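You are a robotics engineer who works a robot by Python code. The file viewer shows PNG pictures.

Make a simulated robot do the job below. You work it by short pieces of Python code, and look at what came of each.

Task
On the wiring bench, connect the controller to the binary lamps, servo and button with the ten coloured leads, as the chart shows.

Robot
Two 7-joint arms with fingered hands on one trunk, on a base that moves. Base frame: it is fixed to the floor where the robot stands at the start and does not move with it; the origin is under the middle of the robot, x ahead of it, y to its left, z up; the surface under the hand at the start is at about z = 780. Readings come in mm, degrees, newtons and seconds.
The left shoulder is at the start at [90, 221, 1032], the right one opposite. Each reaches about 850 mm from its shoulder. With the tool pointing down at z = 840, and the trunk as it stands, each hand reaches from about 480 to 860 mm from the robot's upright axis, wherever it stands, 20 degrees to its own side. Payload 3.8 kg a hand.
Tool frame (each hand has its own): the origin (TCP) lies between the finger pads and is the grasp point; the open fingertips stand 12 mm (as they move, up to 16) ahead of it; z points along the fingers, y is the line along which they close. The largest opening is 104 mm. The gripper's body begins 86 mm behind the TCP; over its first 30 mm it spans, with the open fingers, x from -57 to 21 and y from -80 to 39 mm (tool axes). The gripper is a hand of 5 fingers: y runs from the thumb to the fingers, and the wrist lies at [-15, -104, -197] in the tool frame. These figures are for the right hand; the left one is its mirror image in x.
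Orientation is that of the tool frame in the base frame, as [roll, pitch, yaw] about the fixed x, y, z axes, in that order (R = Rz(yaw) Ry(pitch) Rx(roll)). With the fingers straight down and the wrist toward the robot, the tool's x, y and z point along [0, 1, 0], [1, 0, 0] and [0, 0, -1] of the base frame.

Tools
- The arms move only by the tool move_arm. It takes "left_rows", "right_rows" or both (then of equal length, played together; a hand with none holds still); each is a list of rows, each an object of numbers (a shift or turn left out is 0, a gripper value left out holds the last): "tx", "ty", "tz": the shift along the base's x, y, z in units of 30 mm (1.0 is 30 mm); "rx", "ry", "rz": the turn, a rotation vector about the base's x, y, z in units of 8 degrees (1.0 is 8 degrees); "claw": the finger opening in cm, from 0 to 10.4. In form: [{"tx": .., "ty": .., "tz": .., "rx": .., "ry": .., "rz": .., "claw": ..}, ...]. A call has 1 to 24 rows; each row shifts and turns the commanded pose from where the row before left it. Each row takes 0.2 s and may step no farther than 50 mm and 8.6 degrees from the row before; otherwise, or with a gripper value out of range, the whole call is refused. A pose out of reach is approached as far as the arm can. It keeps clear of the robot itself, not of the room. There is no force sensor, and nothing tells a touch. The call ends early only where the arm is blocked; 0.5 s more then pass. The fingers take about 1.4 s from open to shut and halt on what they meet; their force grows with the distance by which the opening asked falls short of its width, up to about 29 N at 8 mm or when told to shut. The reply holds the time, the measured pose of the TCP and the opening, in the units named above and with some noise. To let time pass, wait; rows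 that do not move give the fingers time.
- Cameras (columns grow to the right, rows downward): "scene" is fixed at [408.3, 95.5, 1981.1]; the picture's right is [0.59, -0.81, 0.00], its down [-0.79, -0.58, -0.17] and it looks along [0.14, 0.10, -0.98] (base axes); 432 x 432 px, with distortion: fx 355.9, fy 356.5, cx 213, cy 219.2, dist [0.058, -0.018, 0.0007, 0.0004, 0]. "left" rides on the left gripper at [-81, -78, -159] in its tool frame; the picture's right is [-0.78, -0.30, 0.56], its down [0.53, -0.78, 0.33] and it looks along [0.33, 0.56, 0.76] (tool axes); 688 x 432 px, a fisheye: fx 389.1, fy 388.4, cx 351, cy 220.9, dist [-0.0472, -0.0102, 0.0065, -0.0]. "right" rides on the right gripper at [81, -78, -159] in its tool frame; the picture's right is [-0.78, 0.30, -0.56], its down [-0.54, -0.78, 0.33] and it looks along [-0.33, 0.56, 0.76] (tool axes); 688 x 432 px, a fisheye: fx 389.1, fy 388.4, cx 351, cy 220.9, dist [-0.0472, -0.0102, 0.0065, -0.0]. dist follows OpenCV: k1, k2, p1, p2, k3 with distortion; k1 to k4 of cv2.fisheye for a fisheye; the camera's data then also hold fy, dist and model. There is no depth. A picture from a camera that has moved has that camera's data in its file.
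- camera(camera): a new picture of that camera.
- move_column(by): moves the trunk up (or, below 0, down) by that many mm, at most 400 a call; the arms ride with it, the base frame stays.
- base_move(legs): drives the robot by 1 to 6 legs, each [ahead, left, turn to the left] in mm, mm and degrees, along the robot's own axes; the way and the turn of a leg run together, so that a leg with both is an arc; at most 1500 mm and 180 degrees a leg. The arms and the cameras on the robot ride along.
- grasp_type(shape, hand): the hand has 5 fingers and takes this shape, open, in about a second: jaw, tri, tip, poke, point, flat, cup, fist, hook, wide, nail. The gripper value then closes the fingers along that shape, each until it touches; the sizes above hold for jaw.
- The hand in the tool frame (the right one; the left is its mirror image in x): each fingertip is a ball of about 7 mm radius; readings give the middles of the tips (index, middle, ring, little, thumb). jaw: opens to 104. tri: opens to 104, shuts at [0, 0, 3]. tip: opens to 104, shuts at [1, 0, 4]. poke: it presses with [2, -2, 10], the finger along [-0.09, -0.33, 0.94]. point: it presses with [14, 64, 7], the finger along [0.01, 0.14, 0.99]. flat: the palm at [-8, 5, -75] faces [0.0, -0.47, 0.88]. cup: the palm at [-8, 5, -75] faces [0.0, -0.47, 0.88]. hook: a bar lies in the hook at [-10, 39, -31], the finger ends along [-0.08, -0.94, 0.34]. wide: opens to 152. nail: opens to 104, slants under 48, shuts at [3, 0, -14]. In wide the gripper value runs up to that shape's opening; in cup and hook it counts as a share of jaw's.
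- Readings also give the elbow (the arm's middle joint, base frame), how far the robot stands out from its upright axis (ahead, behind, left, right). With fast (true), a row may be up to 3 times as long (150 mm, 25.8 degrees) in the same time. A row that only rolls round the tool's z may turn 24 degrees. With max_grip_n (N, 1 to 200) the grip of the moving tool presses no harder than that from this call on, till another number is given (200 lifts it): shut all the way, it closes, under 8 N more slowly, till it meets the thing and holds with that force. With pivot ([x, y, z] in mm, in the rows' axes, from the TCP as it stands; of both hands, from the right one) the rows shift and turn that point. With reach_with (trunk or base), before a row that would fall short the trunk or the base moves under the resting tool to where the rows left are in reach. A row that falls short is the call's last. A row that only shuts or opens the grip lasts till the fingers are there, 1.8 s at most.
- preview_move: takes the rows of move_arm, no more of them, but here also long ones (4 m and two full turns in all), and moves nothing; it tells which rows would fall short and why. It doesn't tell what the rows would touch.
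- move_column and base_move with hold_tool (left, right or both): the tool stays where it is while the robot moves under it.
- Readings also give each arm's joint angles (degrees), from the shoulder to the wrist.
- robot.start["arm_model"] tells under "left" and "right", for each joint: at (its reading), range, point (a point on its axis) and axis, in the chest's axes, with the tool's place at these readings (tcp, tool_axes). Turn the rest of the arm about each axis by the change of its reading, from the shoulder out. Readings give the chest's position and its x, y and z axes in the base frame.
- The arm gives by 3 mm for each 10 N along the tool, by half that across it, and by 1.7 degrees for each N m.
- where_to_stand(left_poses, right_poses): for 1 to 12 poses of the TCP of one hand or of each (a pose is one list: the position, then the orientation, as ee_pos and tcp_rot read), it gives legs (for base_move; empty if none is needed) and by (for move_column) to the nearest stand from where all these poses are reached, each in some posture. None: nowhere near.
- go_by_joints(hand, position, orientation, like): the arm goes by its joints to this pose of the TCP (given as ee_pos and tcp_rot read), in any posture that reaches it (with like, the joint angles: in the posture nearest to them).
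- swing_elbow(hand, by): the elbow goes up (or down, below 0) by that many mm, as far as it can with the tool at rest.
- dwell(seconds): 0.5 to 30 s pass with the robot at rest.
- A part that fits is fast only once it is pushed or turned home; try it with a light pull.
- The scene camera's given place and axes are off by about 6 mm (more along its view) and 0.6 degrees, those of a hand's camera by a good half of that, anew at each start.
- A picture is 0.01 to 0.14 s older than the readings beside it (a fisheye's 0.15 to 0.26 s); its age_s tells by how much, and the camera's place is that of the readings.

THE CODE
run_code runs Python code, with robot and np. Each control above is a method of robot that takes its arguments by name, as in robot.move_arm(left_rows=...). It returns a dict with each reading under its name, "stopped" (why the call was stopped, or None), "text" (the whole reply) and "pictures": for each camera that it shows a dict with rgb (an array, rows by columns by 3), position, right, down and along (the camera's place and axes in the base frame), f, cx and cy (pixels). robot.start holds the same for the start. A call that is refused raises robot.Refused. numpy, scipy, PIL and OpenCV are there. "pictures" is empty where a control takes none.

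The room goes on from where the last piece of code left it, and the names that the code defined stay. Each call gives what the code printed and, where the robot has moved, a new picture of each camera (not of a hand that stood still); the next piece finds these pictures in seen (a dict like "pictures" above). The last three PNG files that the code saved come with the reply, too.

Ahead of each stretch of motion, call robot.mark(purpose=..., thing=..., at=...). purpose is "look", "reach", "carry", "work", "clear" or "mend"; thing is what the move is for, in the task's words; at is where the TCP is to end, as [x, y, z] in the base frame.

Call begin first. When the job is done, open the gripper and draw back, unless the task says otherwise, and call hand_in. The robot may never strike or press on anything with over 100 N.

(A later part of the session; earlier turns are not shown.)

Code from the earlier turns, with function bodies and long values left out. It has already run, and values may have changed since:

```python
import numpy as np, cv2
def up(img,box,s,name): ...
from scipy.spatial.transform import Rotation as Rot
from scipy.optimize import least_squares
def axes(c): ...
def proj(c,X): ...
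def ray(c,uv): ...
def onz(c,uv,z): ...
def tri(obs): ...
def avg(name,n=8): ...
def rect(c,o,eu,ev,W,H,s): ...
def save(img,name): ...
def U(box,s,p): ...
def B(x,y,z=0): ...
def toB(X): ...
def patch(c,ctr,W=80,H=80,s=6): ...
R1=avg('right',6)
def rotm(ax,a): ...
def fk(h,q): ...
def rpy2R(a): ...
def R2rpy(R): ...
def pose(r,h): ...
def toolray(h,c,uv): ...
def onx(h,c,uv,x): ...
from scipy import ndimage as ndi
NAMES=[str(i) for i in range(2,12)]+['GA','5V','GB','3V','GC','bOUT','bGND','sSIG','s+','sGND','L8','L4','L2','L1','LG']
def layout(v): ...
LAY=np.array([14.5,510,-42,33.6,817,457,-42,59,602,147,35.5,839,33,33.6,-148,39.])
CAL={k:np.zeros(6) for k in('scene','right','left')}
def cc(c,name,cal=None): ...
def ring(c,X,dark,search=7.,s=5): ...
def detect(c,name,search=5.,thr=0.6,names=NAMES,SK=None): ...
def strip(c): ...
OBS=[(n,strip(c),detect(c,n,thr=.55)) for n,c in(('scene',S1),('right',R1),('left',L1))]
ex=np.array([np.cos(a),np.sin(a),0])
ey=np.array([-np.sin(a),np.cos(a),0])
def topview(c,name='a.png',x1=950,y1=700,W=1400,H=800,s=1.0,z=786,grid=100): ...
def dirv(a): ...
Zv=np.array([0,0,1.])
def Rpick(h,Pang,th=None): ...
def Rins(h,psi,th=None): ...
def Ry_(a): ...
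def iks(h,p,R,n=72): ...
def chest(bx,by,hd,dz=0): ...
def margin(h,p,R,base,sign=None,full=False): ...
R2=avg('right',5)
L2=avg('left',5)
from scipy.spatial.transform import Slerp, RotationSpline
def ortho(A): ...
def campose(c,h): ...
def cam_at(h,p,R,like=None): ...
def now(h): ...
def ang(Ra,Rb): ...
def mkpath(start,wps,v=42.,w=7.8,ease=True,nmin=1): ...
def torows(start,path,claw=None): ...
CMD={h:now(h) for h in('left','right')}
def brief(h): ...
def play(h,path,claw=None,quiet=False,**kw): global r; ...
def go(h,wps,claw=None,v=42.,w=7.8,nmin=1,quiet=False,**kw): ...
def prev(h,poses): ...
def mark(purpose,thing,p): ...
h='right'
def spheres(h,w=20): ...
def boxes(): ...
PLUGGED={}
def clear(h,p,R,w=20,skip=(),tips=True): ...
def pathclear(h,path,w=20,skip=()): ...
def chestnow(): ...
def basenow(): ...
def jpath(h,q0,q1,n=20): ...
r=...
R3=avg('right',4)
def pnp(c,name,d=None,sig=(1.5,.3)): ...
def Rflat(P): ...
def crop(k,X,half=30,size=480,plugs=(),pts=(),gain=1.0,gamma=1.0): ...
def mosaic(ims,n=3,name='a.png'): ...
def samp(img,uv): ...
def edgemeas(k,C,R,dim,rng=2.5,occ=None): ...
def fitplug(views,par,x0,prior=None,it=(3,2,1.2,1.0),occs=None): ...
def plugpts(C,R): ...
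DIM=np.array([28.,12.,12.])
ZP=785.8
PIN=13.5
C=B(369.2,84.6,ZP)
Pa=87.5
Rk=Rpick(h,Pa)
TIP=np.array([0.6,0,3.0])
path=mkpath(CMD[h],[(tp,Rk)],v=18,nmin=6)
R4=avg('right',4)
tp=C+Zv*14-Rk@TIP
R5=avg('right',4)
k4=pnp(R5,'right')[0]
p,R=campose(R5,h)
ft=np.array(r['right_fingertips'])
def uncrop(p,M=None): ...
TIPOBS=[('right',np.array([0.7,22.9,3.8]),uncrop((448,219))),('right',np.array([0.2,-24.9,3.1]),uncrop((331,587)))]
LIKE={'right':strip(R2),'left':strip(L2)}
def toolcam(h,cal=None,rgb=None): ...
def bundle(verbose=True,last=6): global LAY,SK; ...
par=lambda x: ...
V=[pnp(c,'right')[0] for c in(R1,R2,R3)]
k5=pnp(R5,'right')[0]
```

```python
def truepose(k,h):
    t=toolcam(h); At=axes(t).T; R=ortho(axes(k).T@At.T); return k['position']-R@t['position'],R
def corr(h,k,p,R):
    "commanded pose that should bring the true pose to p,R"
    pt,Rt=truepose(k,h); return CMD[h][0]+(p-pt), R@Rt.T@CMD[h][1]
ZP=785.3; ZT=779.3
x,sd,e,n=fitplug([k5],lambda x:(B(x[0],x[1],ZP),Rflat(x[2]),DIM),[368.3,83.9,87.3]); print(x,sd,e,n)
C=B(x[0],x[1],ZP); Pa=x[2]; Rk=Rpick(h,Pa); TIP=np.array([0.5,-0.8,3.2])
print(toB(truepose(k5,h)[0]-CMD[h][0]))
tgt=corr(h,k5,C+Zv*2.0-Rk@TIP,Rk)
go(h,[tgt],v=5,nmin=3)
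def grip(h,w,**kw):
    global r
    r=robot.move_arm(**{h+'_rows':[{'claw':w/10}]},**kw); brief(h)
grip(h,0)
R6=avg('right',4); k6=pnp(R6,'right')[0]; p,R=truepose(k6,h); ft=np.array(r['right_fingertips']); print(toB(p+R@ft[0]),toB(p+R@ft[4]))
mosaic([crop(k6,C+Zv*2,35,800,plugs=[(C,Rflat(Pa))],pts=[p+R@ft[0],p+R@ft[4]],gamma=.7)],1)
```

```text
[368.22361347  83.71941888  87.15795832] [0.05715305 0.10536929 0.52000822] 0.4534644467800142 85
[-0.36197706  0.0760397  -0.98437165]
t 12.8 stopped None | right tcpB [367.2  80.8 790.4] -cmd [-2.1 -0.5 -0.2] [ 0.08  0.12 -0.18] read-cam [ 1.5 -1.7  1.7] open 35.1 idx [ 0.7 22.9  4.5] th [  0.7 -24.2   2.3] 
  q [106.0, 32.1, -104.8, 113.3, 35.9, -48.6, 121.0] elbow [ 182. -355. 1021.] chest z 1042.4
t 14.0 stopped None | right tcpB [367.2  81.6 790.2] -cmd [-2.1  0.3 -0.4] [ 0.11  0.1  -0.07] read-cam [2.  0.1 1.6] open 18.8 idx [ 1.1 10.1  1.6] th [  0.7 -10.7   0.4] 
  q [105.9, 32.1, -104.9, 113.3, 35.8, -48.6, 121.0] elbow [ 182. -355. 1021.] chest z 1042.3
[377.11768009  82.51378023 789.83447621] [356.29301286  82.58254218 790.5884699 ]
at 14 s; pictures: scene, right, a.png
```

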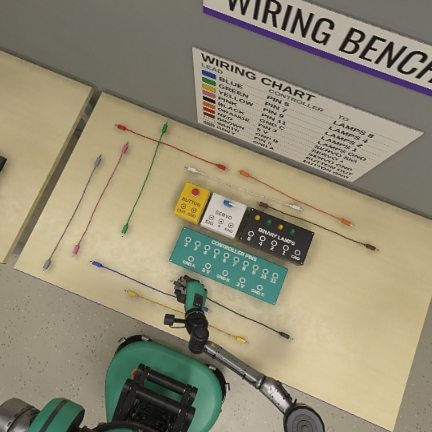

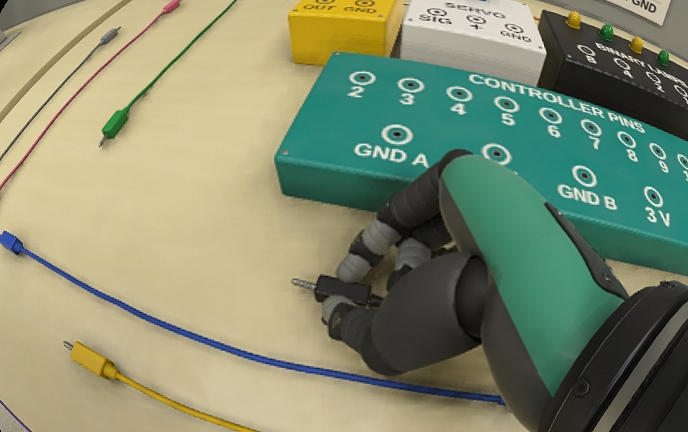

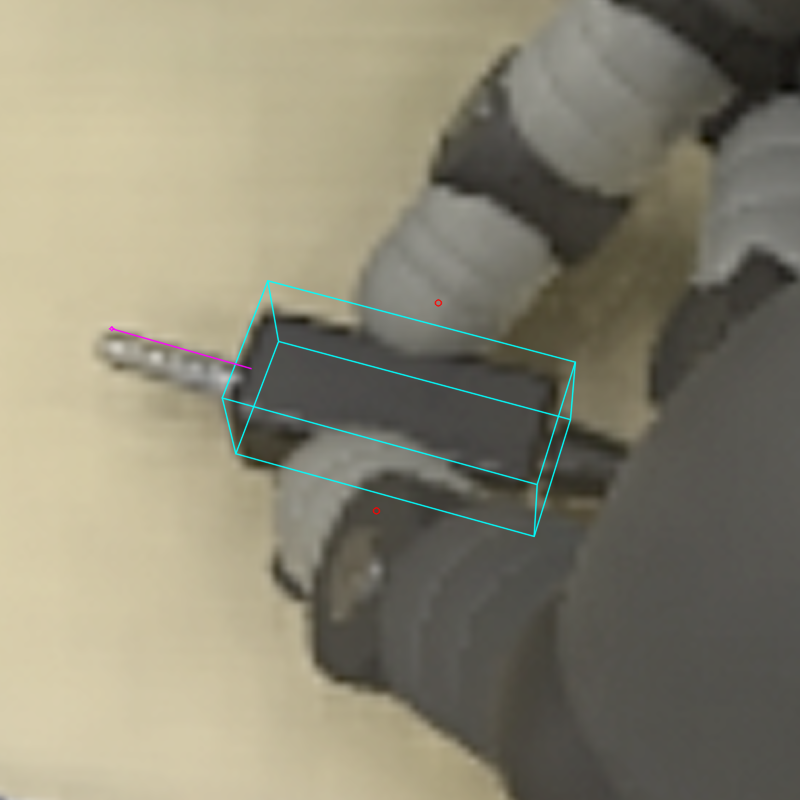

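```python
mark('mend','black lead, first plug (pinch it lower)',CMD[h][0]-Zv*3)
grip(h,22)
go(h,[(CMD[h][0]-Zv*3.2+ex*0.8,CMD[h][1])],nmin=2)
grip(h,0)
R6=avg('right',4); k6=pnp(R6,'right')[0]; p,R=truepose(k6,h); ft=np.array(r['right_fingertips']); print(toB(p+R@ft[0]),toB(p+R@ft[4]))
mosaic([crop(k6,C+Zv*2,35,800,plugs=[(C,Rflat(Pa))],pts=[p+R@ft[0],p+R@ft[4]],gamma=.7)],1)
```

```text
t 14.9 stopped None | right tcpB [367.2  81.3 790.2] -cmd [-2.1  0.  -0.3] [ 0.09  0.14 -0.08] read-cam [2.  0.1 1.7] open 22.4 idx [ 1.6 12.9  2.2] th [  0.9 -12.6   0.8] 
  q [106.0, 32.1, -104.9, 113.3, 35.8, -48.6, 121.0] elbow [ 182. -355. 1021.] chest z 1042.3
t 15.8 stopped None | right tcpB [368.7  80.9 790.2] -cmd [-1.4 -0.5  2.9] [ 0.22 -0.04 -0.17] read-cam [ 1.2 -1.   0.1] open 22.3 idx [ 1.5 12.2  2.6] th [  1.  -13.6   1.6] 
  q [105.7, 32.1, -104.8, 113.0, 35.4, -48.4, 121.0] elbow [ 186. -352. 1022.] chest z 1042.4
t 16.8 stopped None | right tcpB [367.9  81.  788.7] -cmd [-2.1 -0.3  1.3] [ 0.21  0.04 -0.15] read-cam [ 0.7 -0.2  1.4] open 14.1 idx [ 2.1 10.2  1.8] th [  2.2 -10.1   0.6] 
  q [105.7, 32.1, -104.8, 113.1, 35.5, -48.4, 121.0] elbow [ 186. -351. 1021.] chest z 1042.4
[377.25481979  83.62015531 789.50146011] [356.94998326  84.03433652 790.54168494]
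at 17 s; pictures: scene, right, a.png
```

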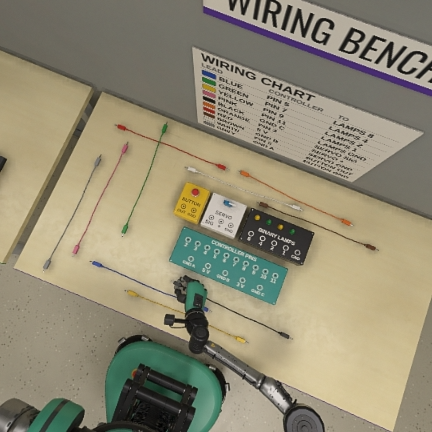

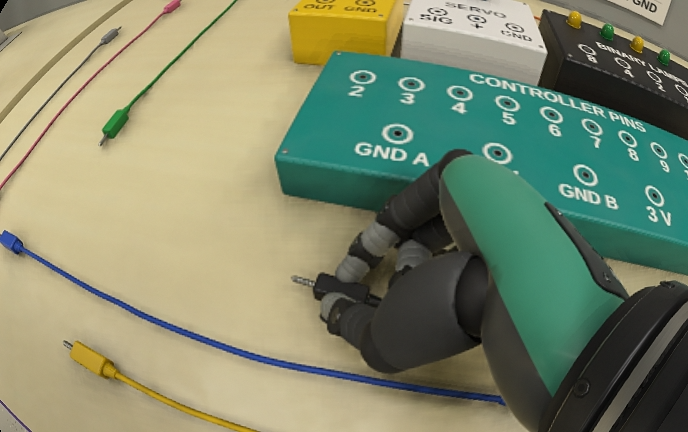

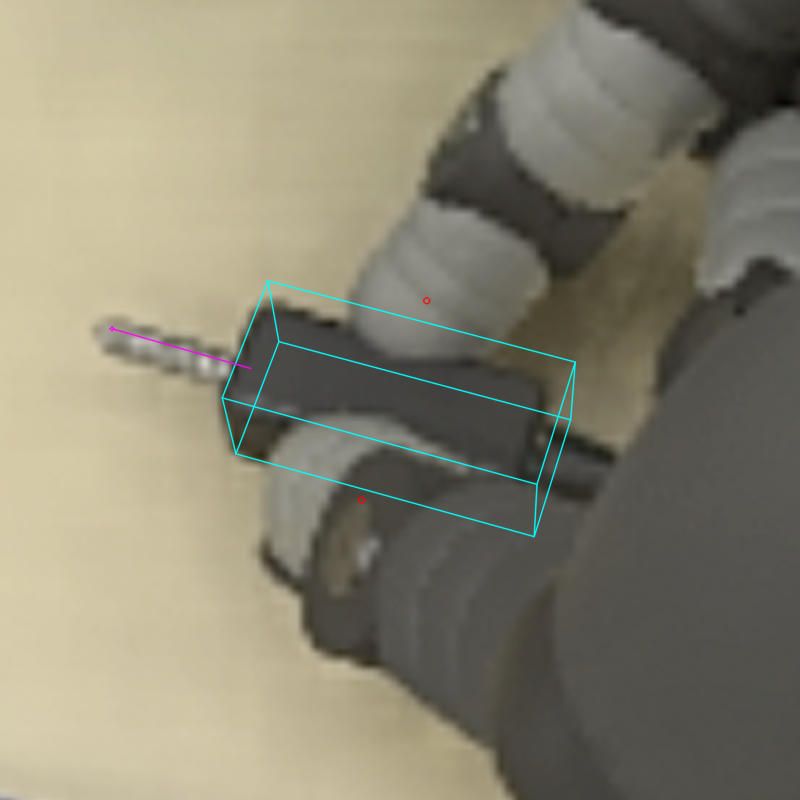

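```python
VV=[pnp(c,'right')[0] for c in(R2,R3,R4,R5,R6)]
par=lambda x:(B(x[0],x[1],x[2]),Rflat(x[3]),x[4:7])
ims=[]
for x0,vs in(([466.5,323,785,183],VV),([284,211,785,90],VV),([326,358,785,90],VV)):
    x,sd,e,n=fitplug(vs,par,x0+[27,12,11]); print(x.round(2),sd.round(2),round(e,2),n)
    ims.append(crop(VV[-1],par(x)[0],25,gamma=.8))
ims.append(crop(VV[3],C,25,gamma=.45))
ims.append(crop(VV[-1],B(428,133,797),35,pts=[B(428,135,z) for z in(780,785,814.4)]))
ims.append(crop(VV[-1],B(365,40,795),45,gamma=.5))
mosaic(ims)
```

```text
[466.02 321.97 784.91 183.14  28.37  11.8   12.13] [0.16 0.19 0.15 0.45 0.2  0.2  0.17] 0.08 220
[283.89 211.56 784.02  90.05  26.52  12.69  14.65] [0.02 0.24 0.29 0.2  0.49 0.05 0.6 ] 0.13 300
[326.32 357.95 784.28  90.6   27.72  12.72  13.17] [0.07 0.39 0.3  0.35 0.54 0.11 0.41] 0.15 189
at 17 s; pictures: a.png
```

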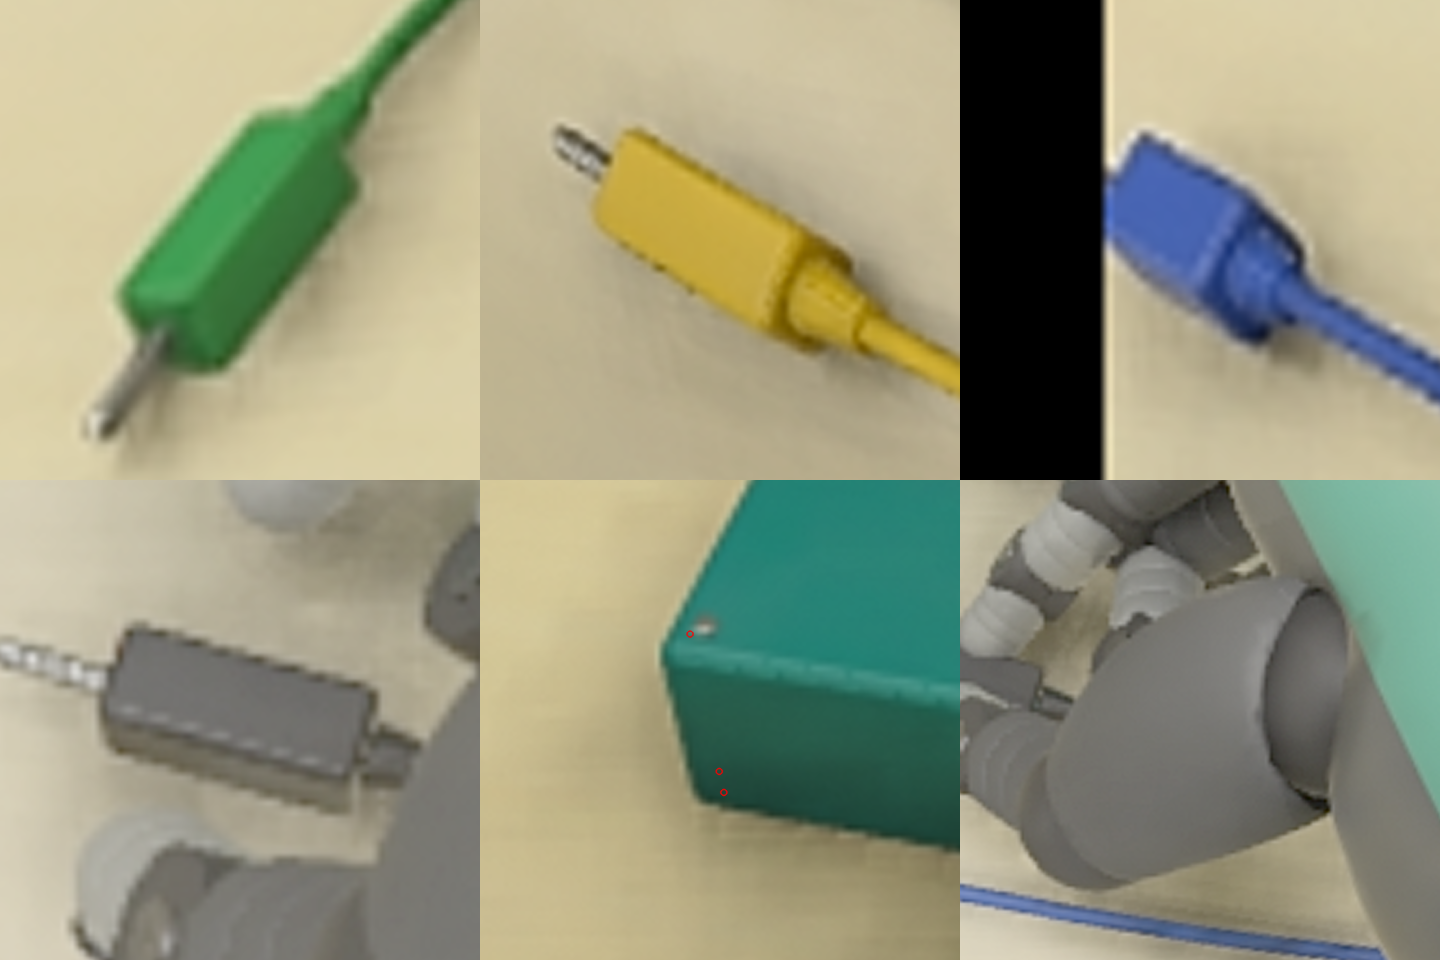

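```python
mark('carry','black lead, first plug to LAMPS GND',SK['LG']+Zv*45)
p0,R0_=truepose(k6,h); PLG=(R0_.T@(C-p0),R0_.T@Rflat(Pa)); print(PLG[0].round(1))
go(h,[(CMD[h][0]+Zv*50,CMD[h][1])],v=12,nmin=5)
R7=avg('right',4); kt=toolcam(h,rgb=R7['rgb']); ft=np.array(r['right_fingertips'])
mosaic([crop(kt,PLG[0],35,800,plugs=[PLG],pts=[ft[0],ft[4]],gamma=.6)],1)
```

```text
[-0.7  1.2  5. ]
t 18.4 stopped None | right tcpB [368.9  80.5 838.3] -cmd [-1.2 -0.9  0.9] [ 0.02  0.05 -0.29] read-cam [ 2.3  0.4 -0.9] open 11.9 idx [ 1.4 11.2  3.1] th [  0.3 -10.6   2.3] 
  q [110.7, 33.1, -102.3, 114.7, 43.8, -50.3, 117.4] elbow [ 181. -355. 1050.] chest z 1045.3
at 18 s; pictures: scene, right, a.png
```

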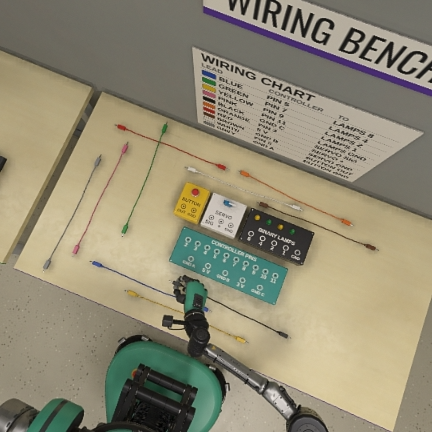

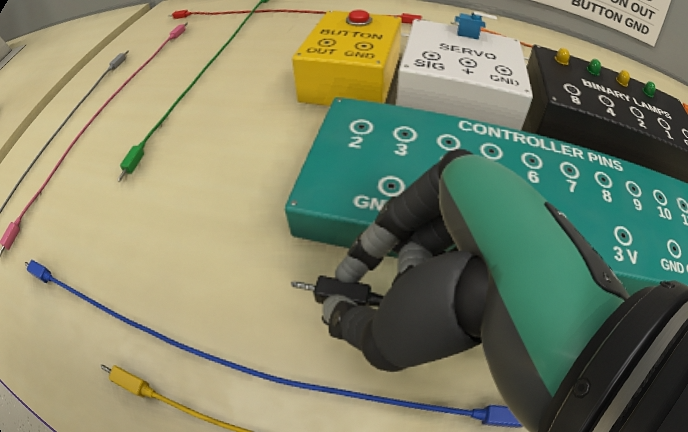

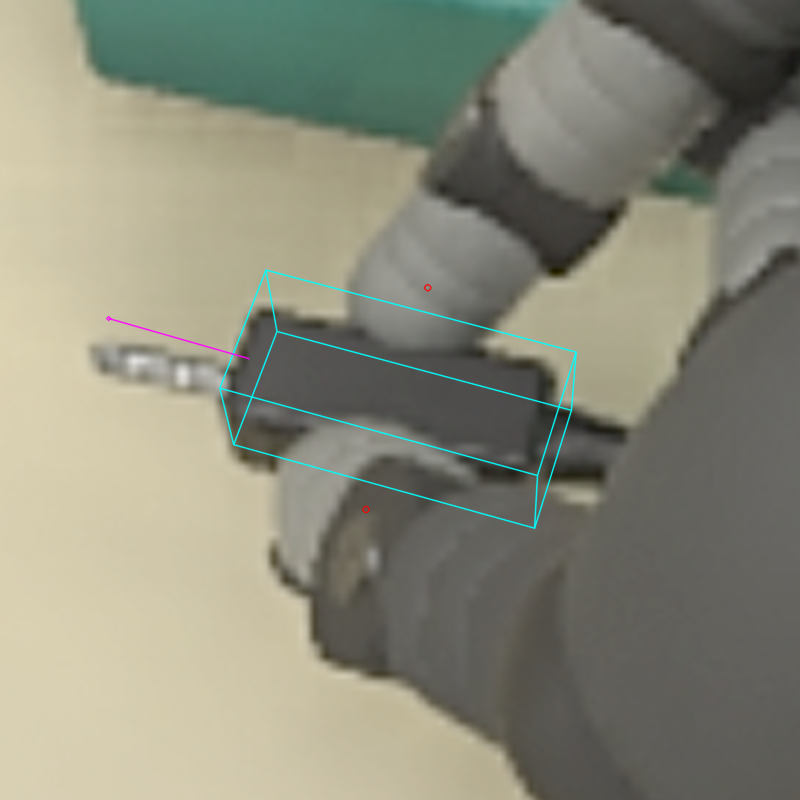

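```python
from scipy.optimize import minimize
def watchpose(h,campos,targets,base,n=4000,seed=0,sign=-1,zmin=900,extra=None):
    rng=np.random.default_rng(seed); out=[]; tc=toolcam(h); tg=np.array(targets); m0=tg.mean(0)-campos; m0/=np.linalg.norm(m0)
    for i in range(n):
        u=rng.uniform(440,640); v=rng.uniform(60,380)
        if h=='right': u=688-u
        d=ray(tc,np.array([u,v])); R=rotm(m0,rng.uniform(0,2*np.pi))@Rot.align_vectors([m0],[d])[0].as_matrix(); p=campos-R@tc['position']
        uv=proj(tc,(tg-p)@R); uu=uv[:,0] if h=='left' else 688-uv[:,0]
        if uu.min()<430 or uu.max()>668 or uv[:,1].min()<25 or uv[:,1].max()>407: continue
        S=spheres(h,40); Cs=p+S[:,:3]@R.T
        if (Cs[:,2]-S[:,3]).min()<zmin: continue
        m,q,el=margin(h,p,R,base,sign,True)
        if m>12: out.append((m+(extra(p,R) if extra else 0),p,R,q,m))
    return sorted(out,key=lambda x:-x[0])
tg=[SK[n]+Zv*z for n in('LG','L8','GC','GB','5','11') for z in(0,50)]
for cp in(B(600,290,1000),B(640,290,990),B(560,290,1000)):
    o=watchpose('left',cp,tg,basenow(),n=1500,extra=lambda p,R:0.15*toB(p)[0])
    for x in o[:3]: print(toB(cp).round(0),round(x[4]),toB(x[1]).round(0),R2rpy(x[2]).round(0),x[3].round(0))
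```

```text
[ 560.  290. 1000.] 25 [469. 127. 950.] [ -91.  -20. -162.] [104.  41. -81.  59. 139. -88. 123.]
[ 560.  290. 1000.] 16 [ 502.  106. 1013.] [ -90.  -52. -148.] [105.  29. -72.  40. 145. -98. 156.]
[ 560.  290. 1000.] 19 [ 479.  116. 1024.] [ -73.  -37. -166.] [ 96.  35. -60.  50. 142. -96. 141.]
at 18 s; pictures: none, as the robot has not moved
```

```python
def inspose(h,n,psi,plg,gap):
    "true hand pose that holds the plug upright with its pin tip gap mm over socket n"
    R=Rins(h,psi); a=R@plg[1][:,0]; R=Rot.align_vectors([-Zv],[a])[0].as_matrix()@R
    tip=plg[0]+plg[1][:,0]*(DIM[0]/2+PIN); return SK[n]+Zv*gap-R@tip,R
tgt=inspose(h,'LG',140,PLG,22)
Rm=Slerp([0,1],Rot.from_matrix([CMD[h][1],tgt[1]]))(0.55).as_matrix()
path=mkpath(CMD[h],[(B(470,-100,935),Rm),(tgt[0]+Zv*25,tgt[1]),tgt])
print(len(path),pathclear(h,path)); o=prev(h,path[::2])
play(h,path)
R8=avg('right',4); k8,e,n=pnp(R8,'right'); print(e.round(2),n); kt=toolcam(h,rgb=R8['rgb']); ft=np.array(r['right_fingertips'])
mosaic([crop(kt,PLG[0]+PLG[1][:,0]*18,45,900,plugs=[PLG],pts=[ft[0],ft[4]],gamma=.6)],1)
```

```text
15 (40.3, 'ctrl', 13, 0)
every row is in reach
t 21.9 stopped None | right tcpB [ 601.7 -235.2  885.9] -cmd [-1.1 -2.  -0.3] [ 0.26 -0.27  0.05] read-cam [ 0.7  0.8 -0.6] open 11.7 idx [ 0.9 10.   2.8] th [  3.6 -11.6   1.4] 
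  q [126.8, 39.7, -122.7, 84.8, 43.1, -33.5, 12.6] elbow [ 151. -387. 1098.] chest z 1042.6
[-1.23 -3.55 -0.74  0.17  0.22  0.05] 6
at 22 s; pictures: scene, right, a.png
```

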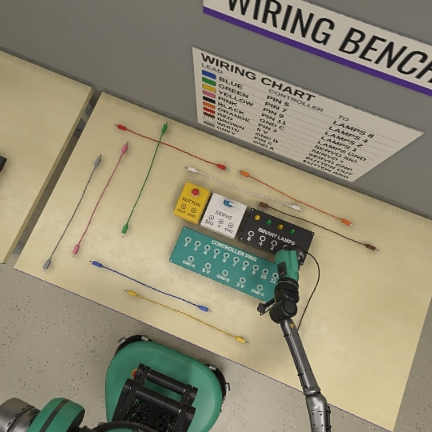

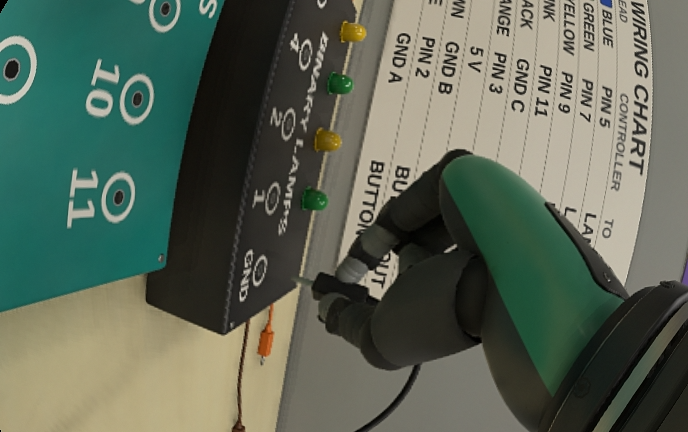

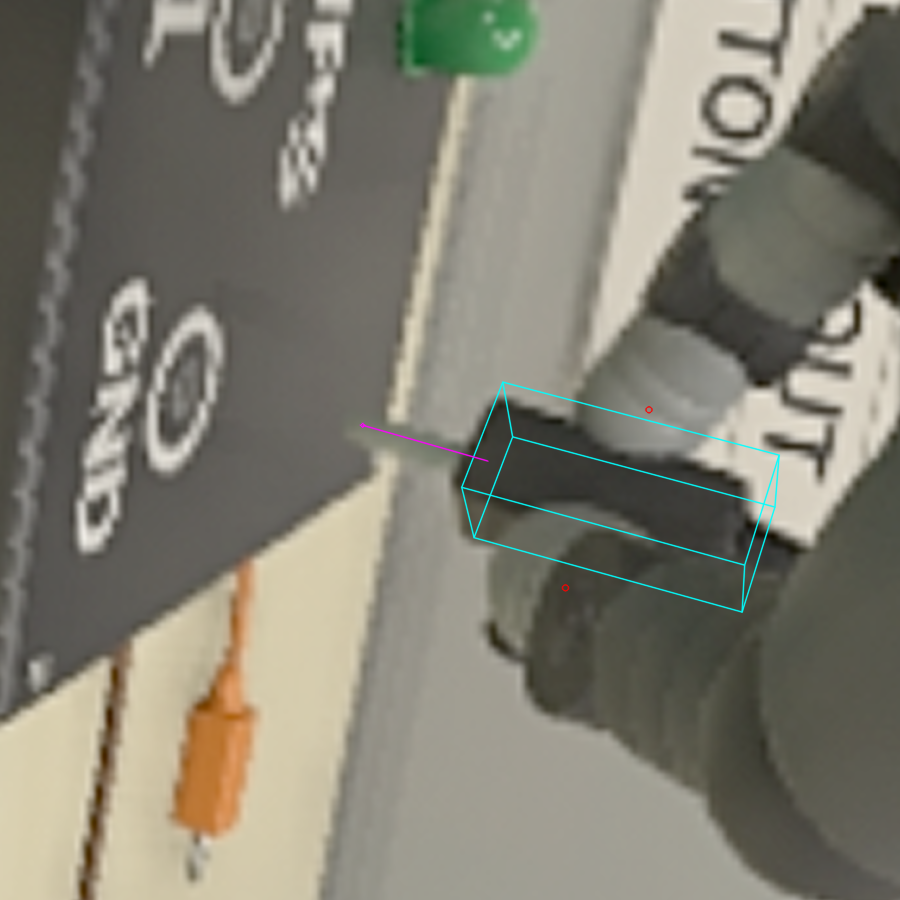

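```python
d=detect(R8,'right',search=12,thr=.6); print(d.keys())
OBS.append(('right',strip(R8),d)); bundle()
k8,e,n=pnp(R8,'right',d); print(e.round(2),n)
S3=avg('scene',6); topview(S3,'b.png',x1=800,y1=200,W=700,H=600,s=1.6)
a1=patch(k8,SK['11'],40,40,12); a2=patch(k8,SK['LG'],40,40,12); a3=crop(k8,SK['GC'],14)
mosaic([a1,a2,a3],3,'c.png')
print(r['right_fingertips'])
```

```text
dict_keys(['10', '11', 'L4', 'L2', 'L1', 'LG'])
LAY [  14.6   512.51  -45.21   33.98  816.03  458.4   -45.31   60.01  606.55  144.78   35.99  835.89   29.83   34.02 -155.24   40.02] 
 sd [0.08 0.61 0.7  0.02 0.6  0.6  0.69 0.03 0.62 0.73 0.03 0.62 0.71 0.03 0.72 0.02]
scene [ 0.26  2.07 -0.44 -0.23  0.32 -0.73] [4.21 4.49 1.26 0.22 0.21 0.09]
right [ 0.58 -1.34 -0.3  -0.5  -0.17  0.51] [0.36 0.43 0.69 0.07 0.06 0.07]
left [-3.04  1.05  0.16  0.01  0.04 -0.22] [1.06 1.06 1.22 0.14 0.14 0.12]
2 left 14 rms 0.05 max 0.14 [-0.1   0.04  0.    0.    0.   -0.02]
3 right 12 rms 0.12 max 0.2 [-0.1  -0.15  1.08 -0.04 -0.02 -0.01]
4 right 16 rms 0.05 max 0.14 [ 0.17 -0.03 -0.76 -0.01  0.11  0.14]
5 right 21 rms 0.05 max 0.13 [ 0.68 -0.29  0.3   0.05 -0.1  -0.03]
6 right 18 rms 0.05 max 0.11 [-1.02 -0.07 -0.07  0.02  0.03 -0.01]
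7 right 6 rms 0.03 max 0.06 [-0.02 -1.65 -0.23  0.09  0.05 -0.03]
[array([-0.1,  0.9]), array([-1.1,  0.6])]
[-0.06 -1.68 -0.22  0.08  0.06 -0.03] 6
[[0.9, 10.0, 2.8], [-8.3, -1.9, -60.0], [-25.0, -4.4, -66.4], [-37.4, -5.9, -71.2], [3.6, -11.6, 1.4]]
at 22 s; pictures: b.png, c.png
```

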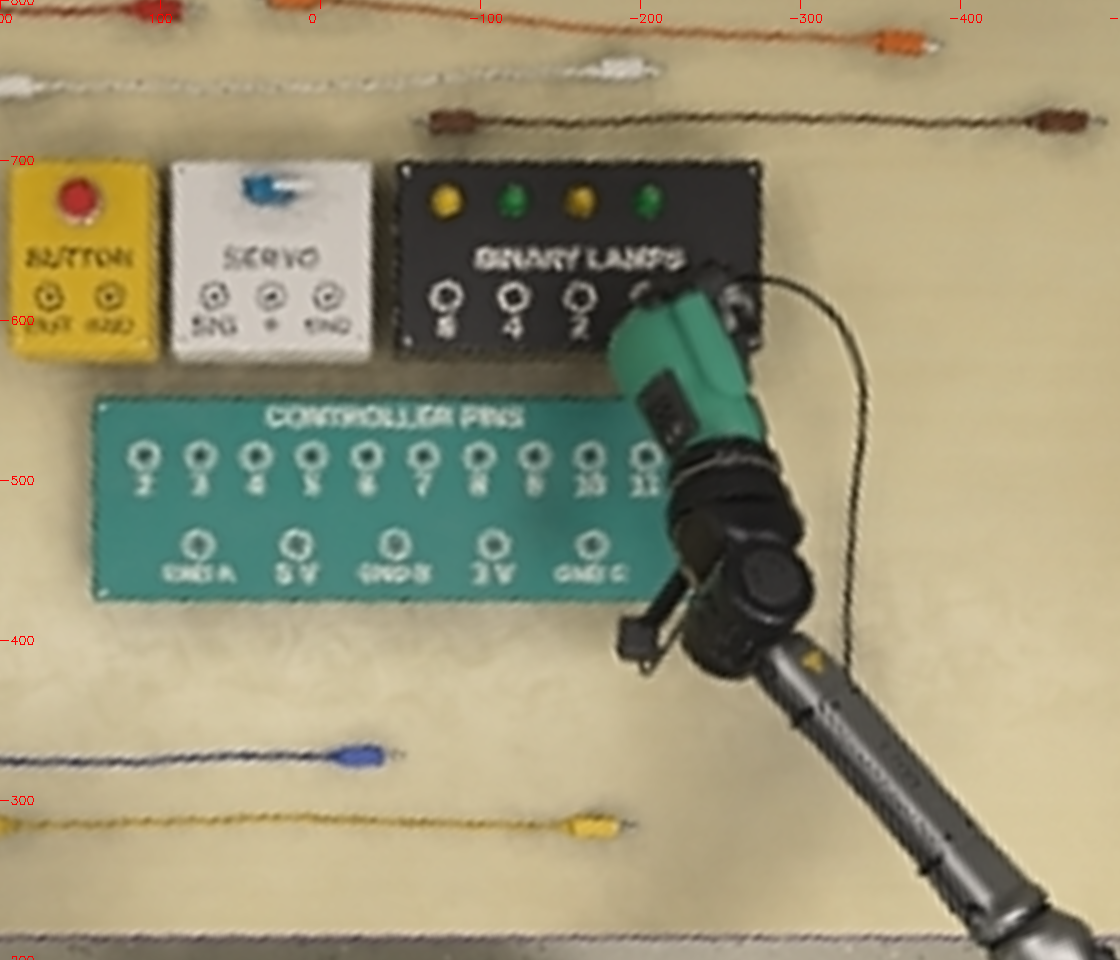

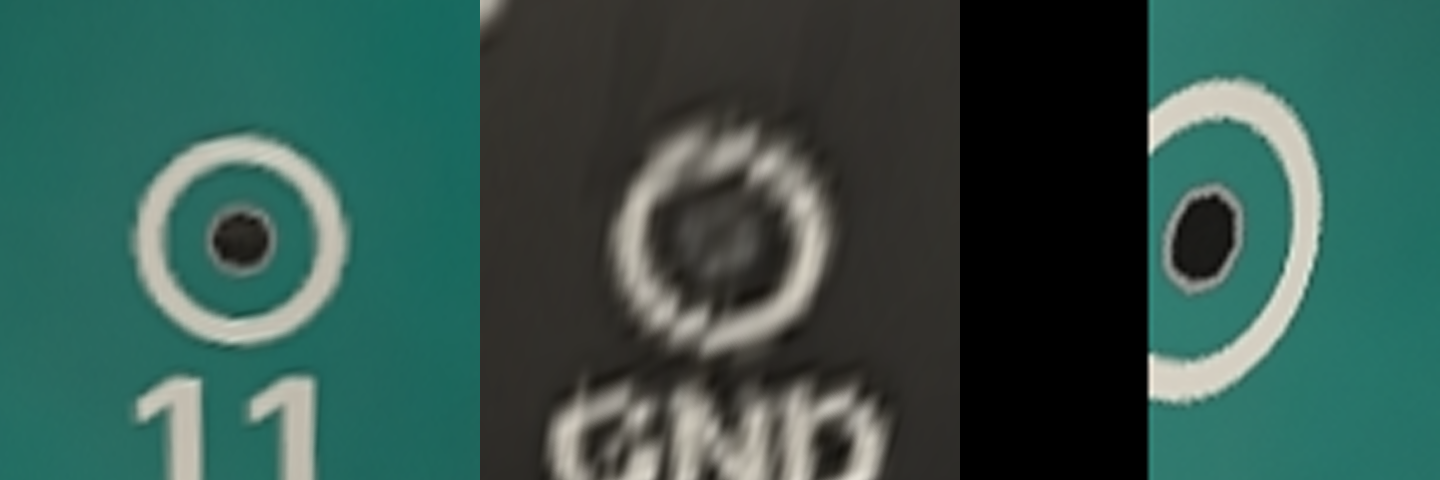

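```python
ZT=780.; ZP=786.
def occluder(h,kt,ft):
    s=1 if h=='right' else -1
    i=np.array(ft[0]); t=np.array(ft[4]); Ss=[(i,8.),(i+[1*s,7,-9],9.),(t,9.),(t+[0,-4,-10],11.),(t+[0,-8,-20],12.),(t+[0,-12,-30],14.)]
    cs=[(proj(kt,X),rr*kt['f']/np.linalg.norm(X-kt['position'])) for X,rr in Ss]
    return lambda p:any(np.linalg.norm(p-c)<rr for c,rr in cs)
# plug in the pinch at the moment of the grasp (it lay flat on the bench)
k6=pnp(R6,'right')[0]; p0,R0_=truepose(k6,h); kt6=toolcam(h,rgb=R6['rgb']); f6=[[2.1,10.2,1.8],0,0,0,[2.2,-10.1,.6]]
x,sd,e,n=fitplug([k6],lambda x:(B(x[0],x[1],ZP),Rflat(x[2]),DIM),[367.5,85,87.3],occs=[occluder(h,kt6,f6)]); print(x,sd,e,n)
PLG0=(R0_.T@(B(x[0],x[1],ZP)-p0),R0_.T@Rflat(x[2])); print(PLG0[0].round(1),PLG0[1][:,0].round(3),'tips z',(p0+R0_@f6[0])[2],(p0+R0_@f6[4])[2])
ims=[crop(kt6,PLG0[0]+PLG0[1][:,0]*6,28,660,plugs=[PLG0],gamma=.6)]
kt7=toolcam(h,rgb=R7['rgb']); kt8=toolcam(h,rgb=R8['rgb'])
ims+=[crop(k,PLG0[0]+PLG0[1][:,0]*6,28,660,gamma=.5) for k in(kt6,kt7,kt8)]
mosaic(ims,2)
```

```text
[367.37864846  84.20413866  86.1287761 ] [0.09388082 0.11066396 0.60617975] 0.23437244207569471 21
[0.  0.1 4.7] [0.807 0.016 0.591] tips z 789.593689371092 790.6226024044487
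at 22 s; pictures: a.png
```

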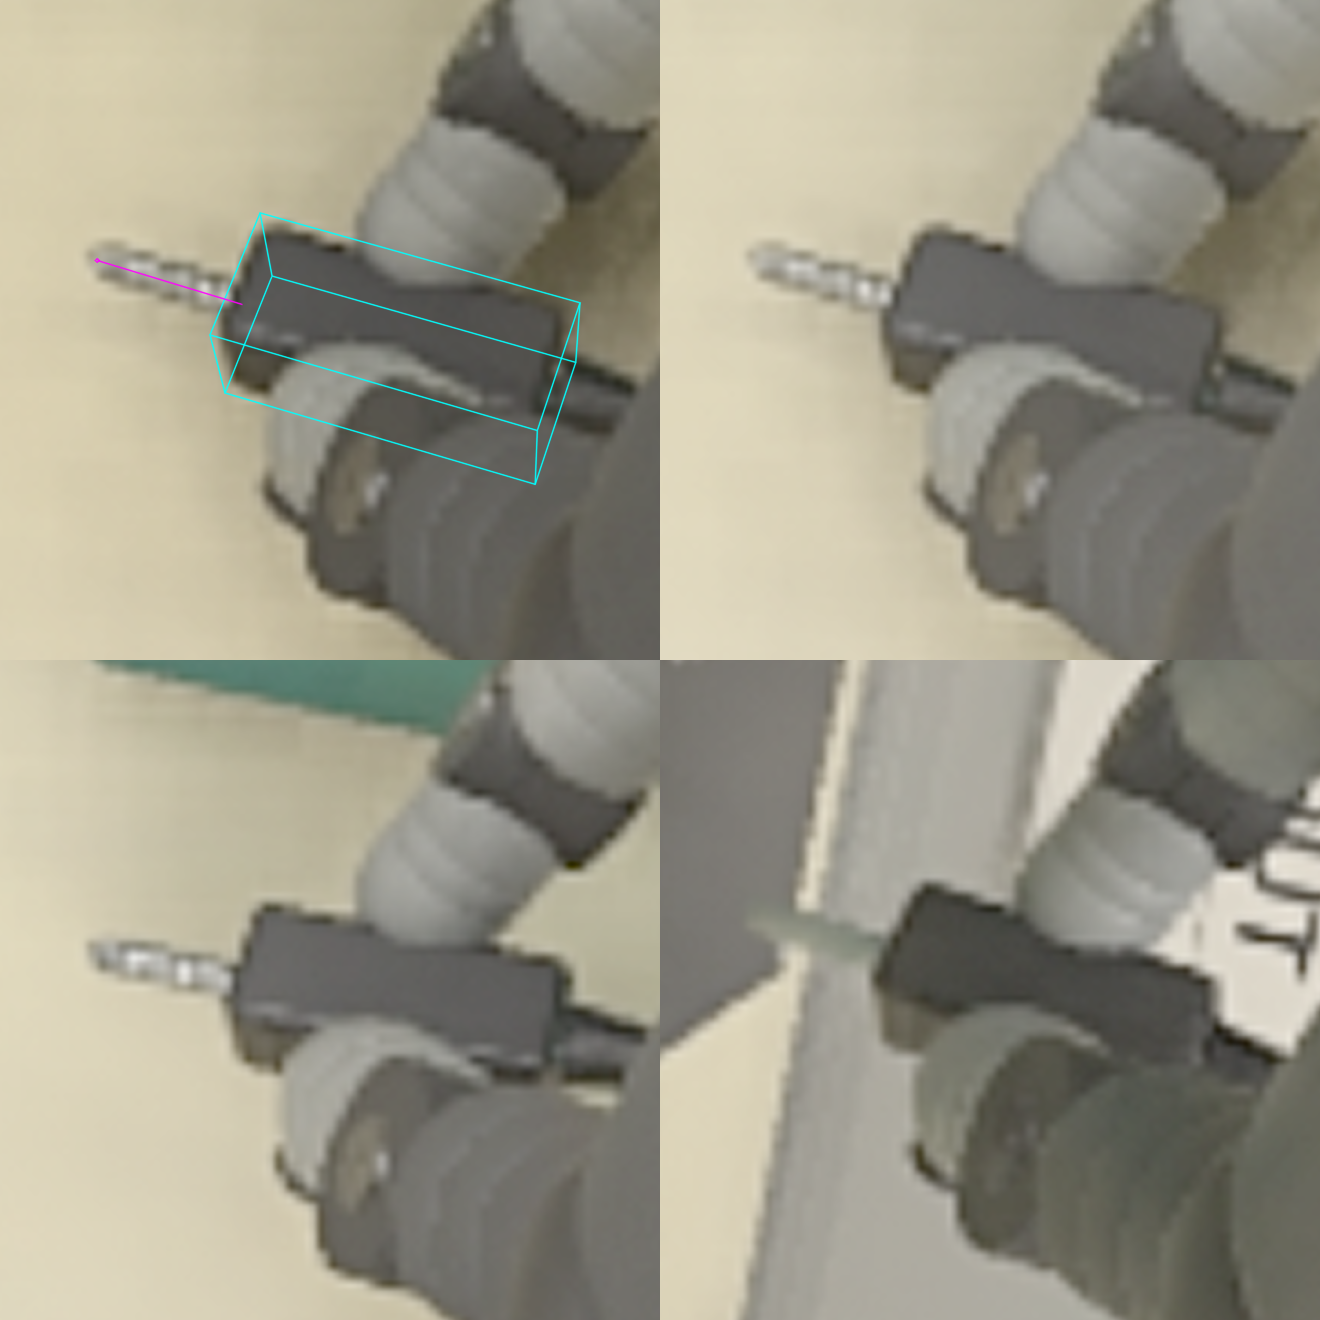

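```python
PIN=14.; PLG=PLG0
tgt=corr(h,k8,*inspose(h,'LG',140,PLG,4))
go(h,[tgt],v=7,nmin=3)
def look_ins(h,n,plg,half=30,size=900,gamma=.55,nav=4):
    c=avg(h,nav); d=detect(c,h,search=8,thr=.6); d.pop(n,None) if len(d)>4 else None
    k,e,m=pnp(c,h,d); p,R=truepose(k,h); C=p+R@plg[0]; Rp=R@plg[1]; tip=C+Rp[:,0]*(DIM[0]/2+PIN)
    print('pnp',e.round(2),list(d),'tip-socket',toB(tip-SK[n]).round(2),'axis',toB(Rp[:,0]).round(3),'true-cmd',toB(p-CMD[h][0]).round(1))
    im=crop(k,SK[n]+Zv*15,half,size,plugs=[(C,Rp)],pts=[SK[n]],gamma=gamma); raw=crop(k,SK[n]+Zv*15,half,size,gamma=gamma)
    save(np.hstack([im,raw]),'a.png'); look_ins.c=c; look_ins.d=d; return k
k9=look_ins(h,'LG',PLG,size=720)
```

```text
t 23.0 stopped None | right tcpB [ 602.6 -233.6  870. ] -cmd [-1.8  0.3 -1.2] [ 0.4  -0.12 -0.17] read-cam [ 2.2 -1.   1. ] open 11.8 idx [ 0.9 10.   2.8] th [  2.6 -11.1   1.9] 
  q [125.3, 38.6, -122.8, 83.4, 42.8, -33.8, 12.6] elbow [ 159. -385. 1095.] chest z 1042.6
pnp [0. 0. 0. 0. 0. 0.] ['11'] tip-socket [-0.73  0.35  3.32] axis [-0.003  0.003 -1.   ] true-cmd [-1.8  0.3 -1.2]
at 23 s; pictures: scene, right, a.png
```

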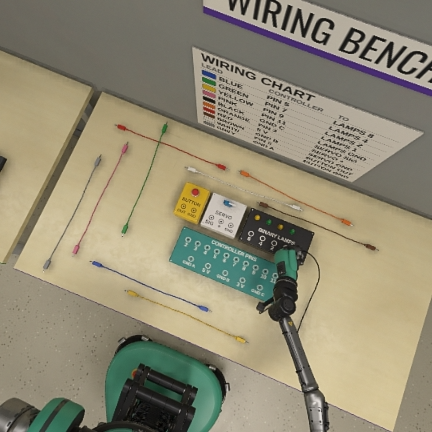

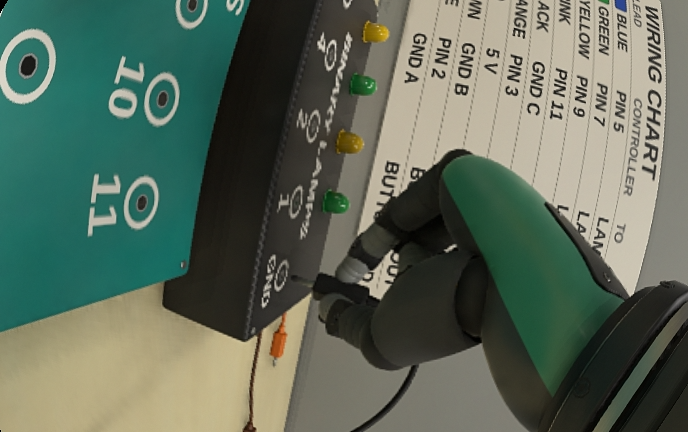

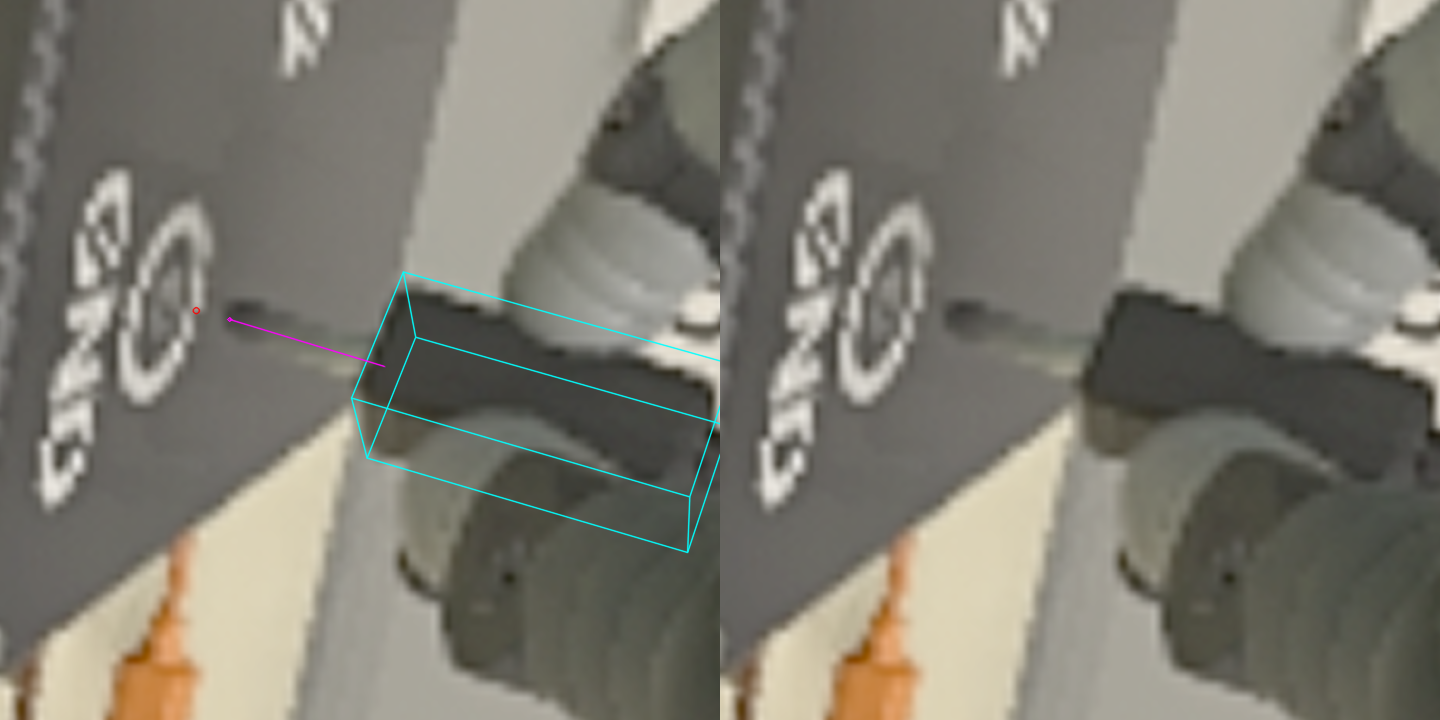

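```python
def ring2(k,X,dark,srch):
    img=k['rgb'].astype(np.float32); g=img[...,0]*.6+img[...,1]*.4; H,W=g.shape; uv=proj(k,X)
    t=np.linspace(0,2*np.pi,24); o=proj(k,X+11.5*(np.outer(np.cos(t),ex)+np.outer(np.sin(t),ey)))
    x0,y0=np.floor(o.min(0)).astype(int)-1; x1,y1=np.ceil(o.max(0)).astype(int)+2
    if x1-x0>160 or y1-y0>160: return None,0
    ss=3; uu,vv=np.meshgrid(x0+(np.arange((x1-x0)*ss)+.5)/ss-.5,y0+(np.arange((y1-y0)*ss)+.5)/ss-.5)
    rr=np.linalg.norm(onz(k,np.stack([uu,vv],-1),X[2])-X,axis=-1)
    dn=lambda a:a.astype(np.float32).reshape(y1-y0,ss,x1-x0,ss).mean((1,3))
    T=cv2.GaussianBlur(dn((rr>6.6)&(rr<9.0)),(0,0),.6); M=dn((rr>3.6)&(rr<11.))>.5
    if dark: T=-T
    j,i=np.nonzero(M); tv=T[j,i]; px=i+x0; py=j+y0
    def sc(dx,dy,order=1):
        a=px+dx; b=py+dy; ok=(a>=0)&(a<=W-1)&(b>=0)&(b<=H-1)
        if ok.mean()<.7: return -1
        v=g[b[ok],a[ok]] if order==0 else ndi.map_coordinates(gs,[b[ok]-Y0,a[ok]-X0],order=3,prefilter=False,mode='nearest')
        v=v-v.mean(); w=tv[ok]-tv[ok].mean(); return float(v@w/np.sqrt((v@v+4*len(v))*(w@w)+1e-9))
    n=int(np.ceil(srch)); S=np.array([[sc(dx,dy,0) for dx in range(-n,n+1)] for dy in range(-n,n+1)])
    b,a=np.unravel_index(S.argmax(),S.shape)
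    if S[b,a]<.4 or a in(0,2*n) or b in(0,2*n): return None,0
    X0,Y0=max(x0-n-4,0),max(y0-n-4,0); gs=ndi.spline_filter(g[Y0:y1+n+4,X0:x1+n+4],3)
    s=minimize(lambda d:-sc(d[0],d[1]),[a-n,b-n],method='Nelder-Mead',options=dict(xatol=.02,fatol=1e-4,initial_simplex=np.array([[a-n,b-n],[a-n+.5,b-n],[a-n,b-n+.5]])))
    return uv+s.x,-s.fun
def detect2(k,mm=5.,thr=.7,skip=()):
    out={}; H,W=k['rgb'].shape[:2]
    for n in NAMES:
        if n in PLUGGED or n in skip: continue
        v=SK[n]-k['position']; D=np.linalg.norm(v)
        if v@k['along']<.3*D or -v[2]/D<.12: continue
        uv=proj(k,SK[n])
        if not(0<uv[0]<W and 0<uv[1]<H): continue
        p,s=ring2(k,SK[n],n[0] in'bs',max(mm*k['f']/D,2))
        if p is not None and s>thr: out[n]=p
    return out
def locate(c,name,sig=(2.,.2),skip=(),verbose=True):
    d=detect2(cc(c,name),6,.65,skip); k=cc(c,name); e=np.zeros(6)
    for it in range(2):
        if len(d)<2: break
        ns=list(d); X=np.array([SK[n] for n in ns]); uv=np.array([d[n] for n in ns])
        f=lambda e:np.r_[((proj(cc(c,name,CAL[name]+e),X)-uv)/.2).ravel(),e[:3]/sig[0],e[3:]/sig[1]]
        e=least_squares(f,e,loss='soft_l1').x; s=least_squares(f,e,loss='cauchy'); e=s.x; k=cc(c,name,CAL[name]+e)
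        if it==0: d=detect2(k,1.2,.7,skip)
    er={n:np.linalg.norm(proj(k,SK[n])-d[n]) for n in d}; d={n:d[n] for n in d if er[n]<1.2}
    if verbose: print('locate',e.round(2),{n:round(float(v),2) for n,v in er.items()} if len(er)<10 else (len(er),round(max(er.values()),2)))
    locate.d=d; locate.e=e; return k
def look_ins(h,n,plg,half=30,size=720,gamma=.55,nav=4,c=None):
    c=c or avg(h,nav); k=locate(c,h); p,R=truepose(k,h); C=p+R@plg[0]; Rp=R@plg[1]; tip=C+Rp[:,0]*(DIM[0]/2+PIN)
    print('tip-socket',toB(tip-SK[n]).round(2),'axis',toB(Rp[:,0]).round(3),'true-cmd',toB(p-CMD[h][0]).round(1))
    im=crop(k,SK[n]+Zv*15,half,size,plugs=[(C,Rp)],pts=[SK[n]],gamma=gamma); raw=crop(k,SK[n]+Zv*15,half,size,gamma=gamma)
    save(np.hstack([im,raw]),'a.png'); look_ins.c=c; return k
R9=look_ins.c
k8=locate(R8,h); OBS[-1]=('right',strip(R8),locate.d)
k9=look_ins(h,'LG',PLG,c=R9)
```

```text
Traceback (most recent call last):
  File "code30", line 51, in <module>
    R9=look_ins.c
       ^^^^^^^^^^
AttributeError: 'function' object has no attribute 'c'
at 23 s; pictures: none, as the robot has not moved
```

```python
k8=locate(R8,h); OBS[-1]=('right',strip(R8),locate.d)
k9=look_ins(h,'LG',PLG); R9=look_ins.c
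```

```text
locate [-0.02 -1.7  -0.23  0.08  0.05 -0.03] {'9': 1.99, '10': 0.13, '11': 0.06, 'L4': 0.04, 'L2': 0.13, 'L1': 0.11, 'LG': 0.15}
locate [ 1.6   0.65 -0.65  0.01  0.31  0.05] {'10': 0.11, '11': 0.05, 'GC': 0.02, 'L4': 0.1, 'L2': 0.2, 'L1': 0.04, 'LG': 0.15}
tip-socket [-0.66  0.43  6.09] axis [ 0.002  0.003 -1.   ] true-cmd [-1.9  0.3  1.6]
at 23 s; pictures: a.png
```

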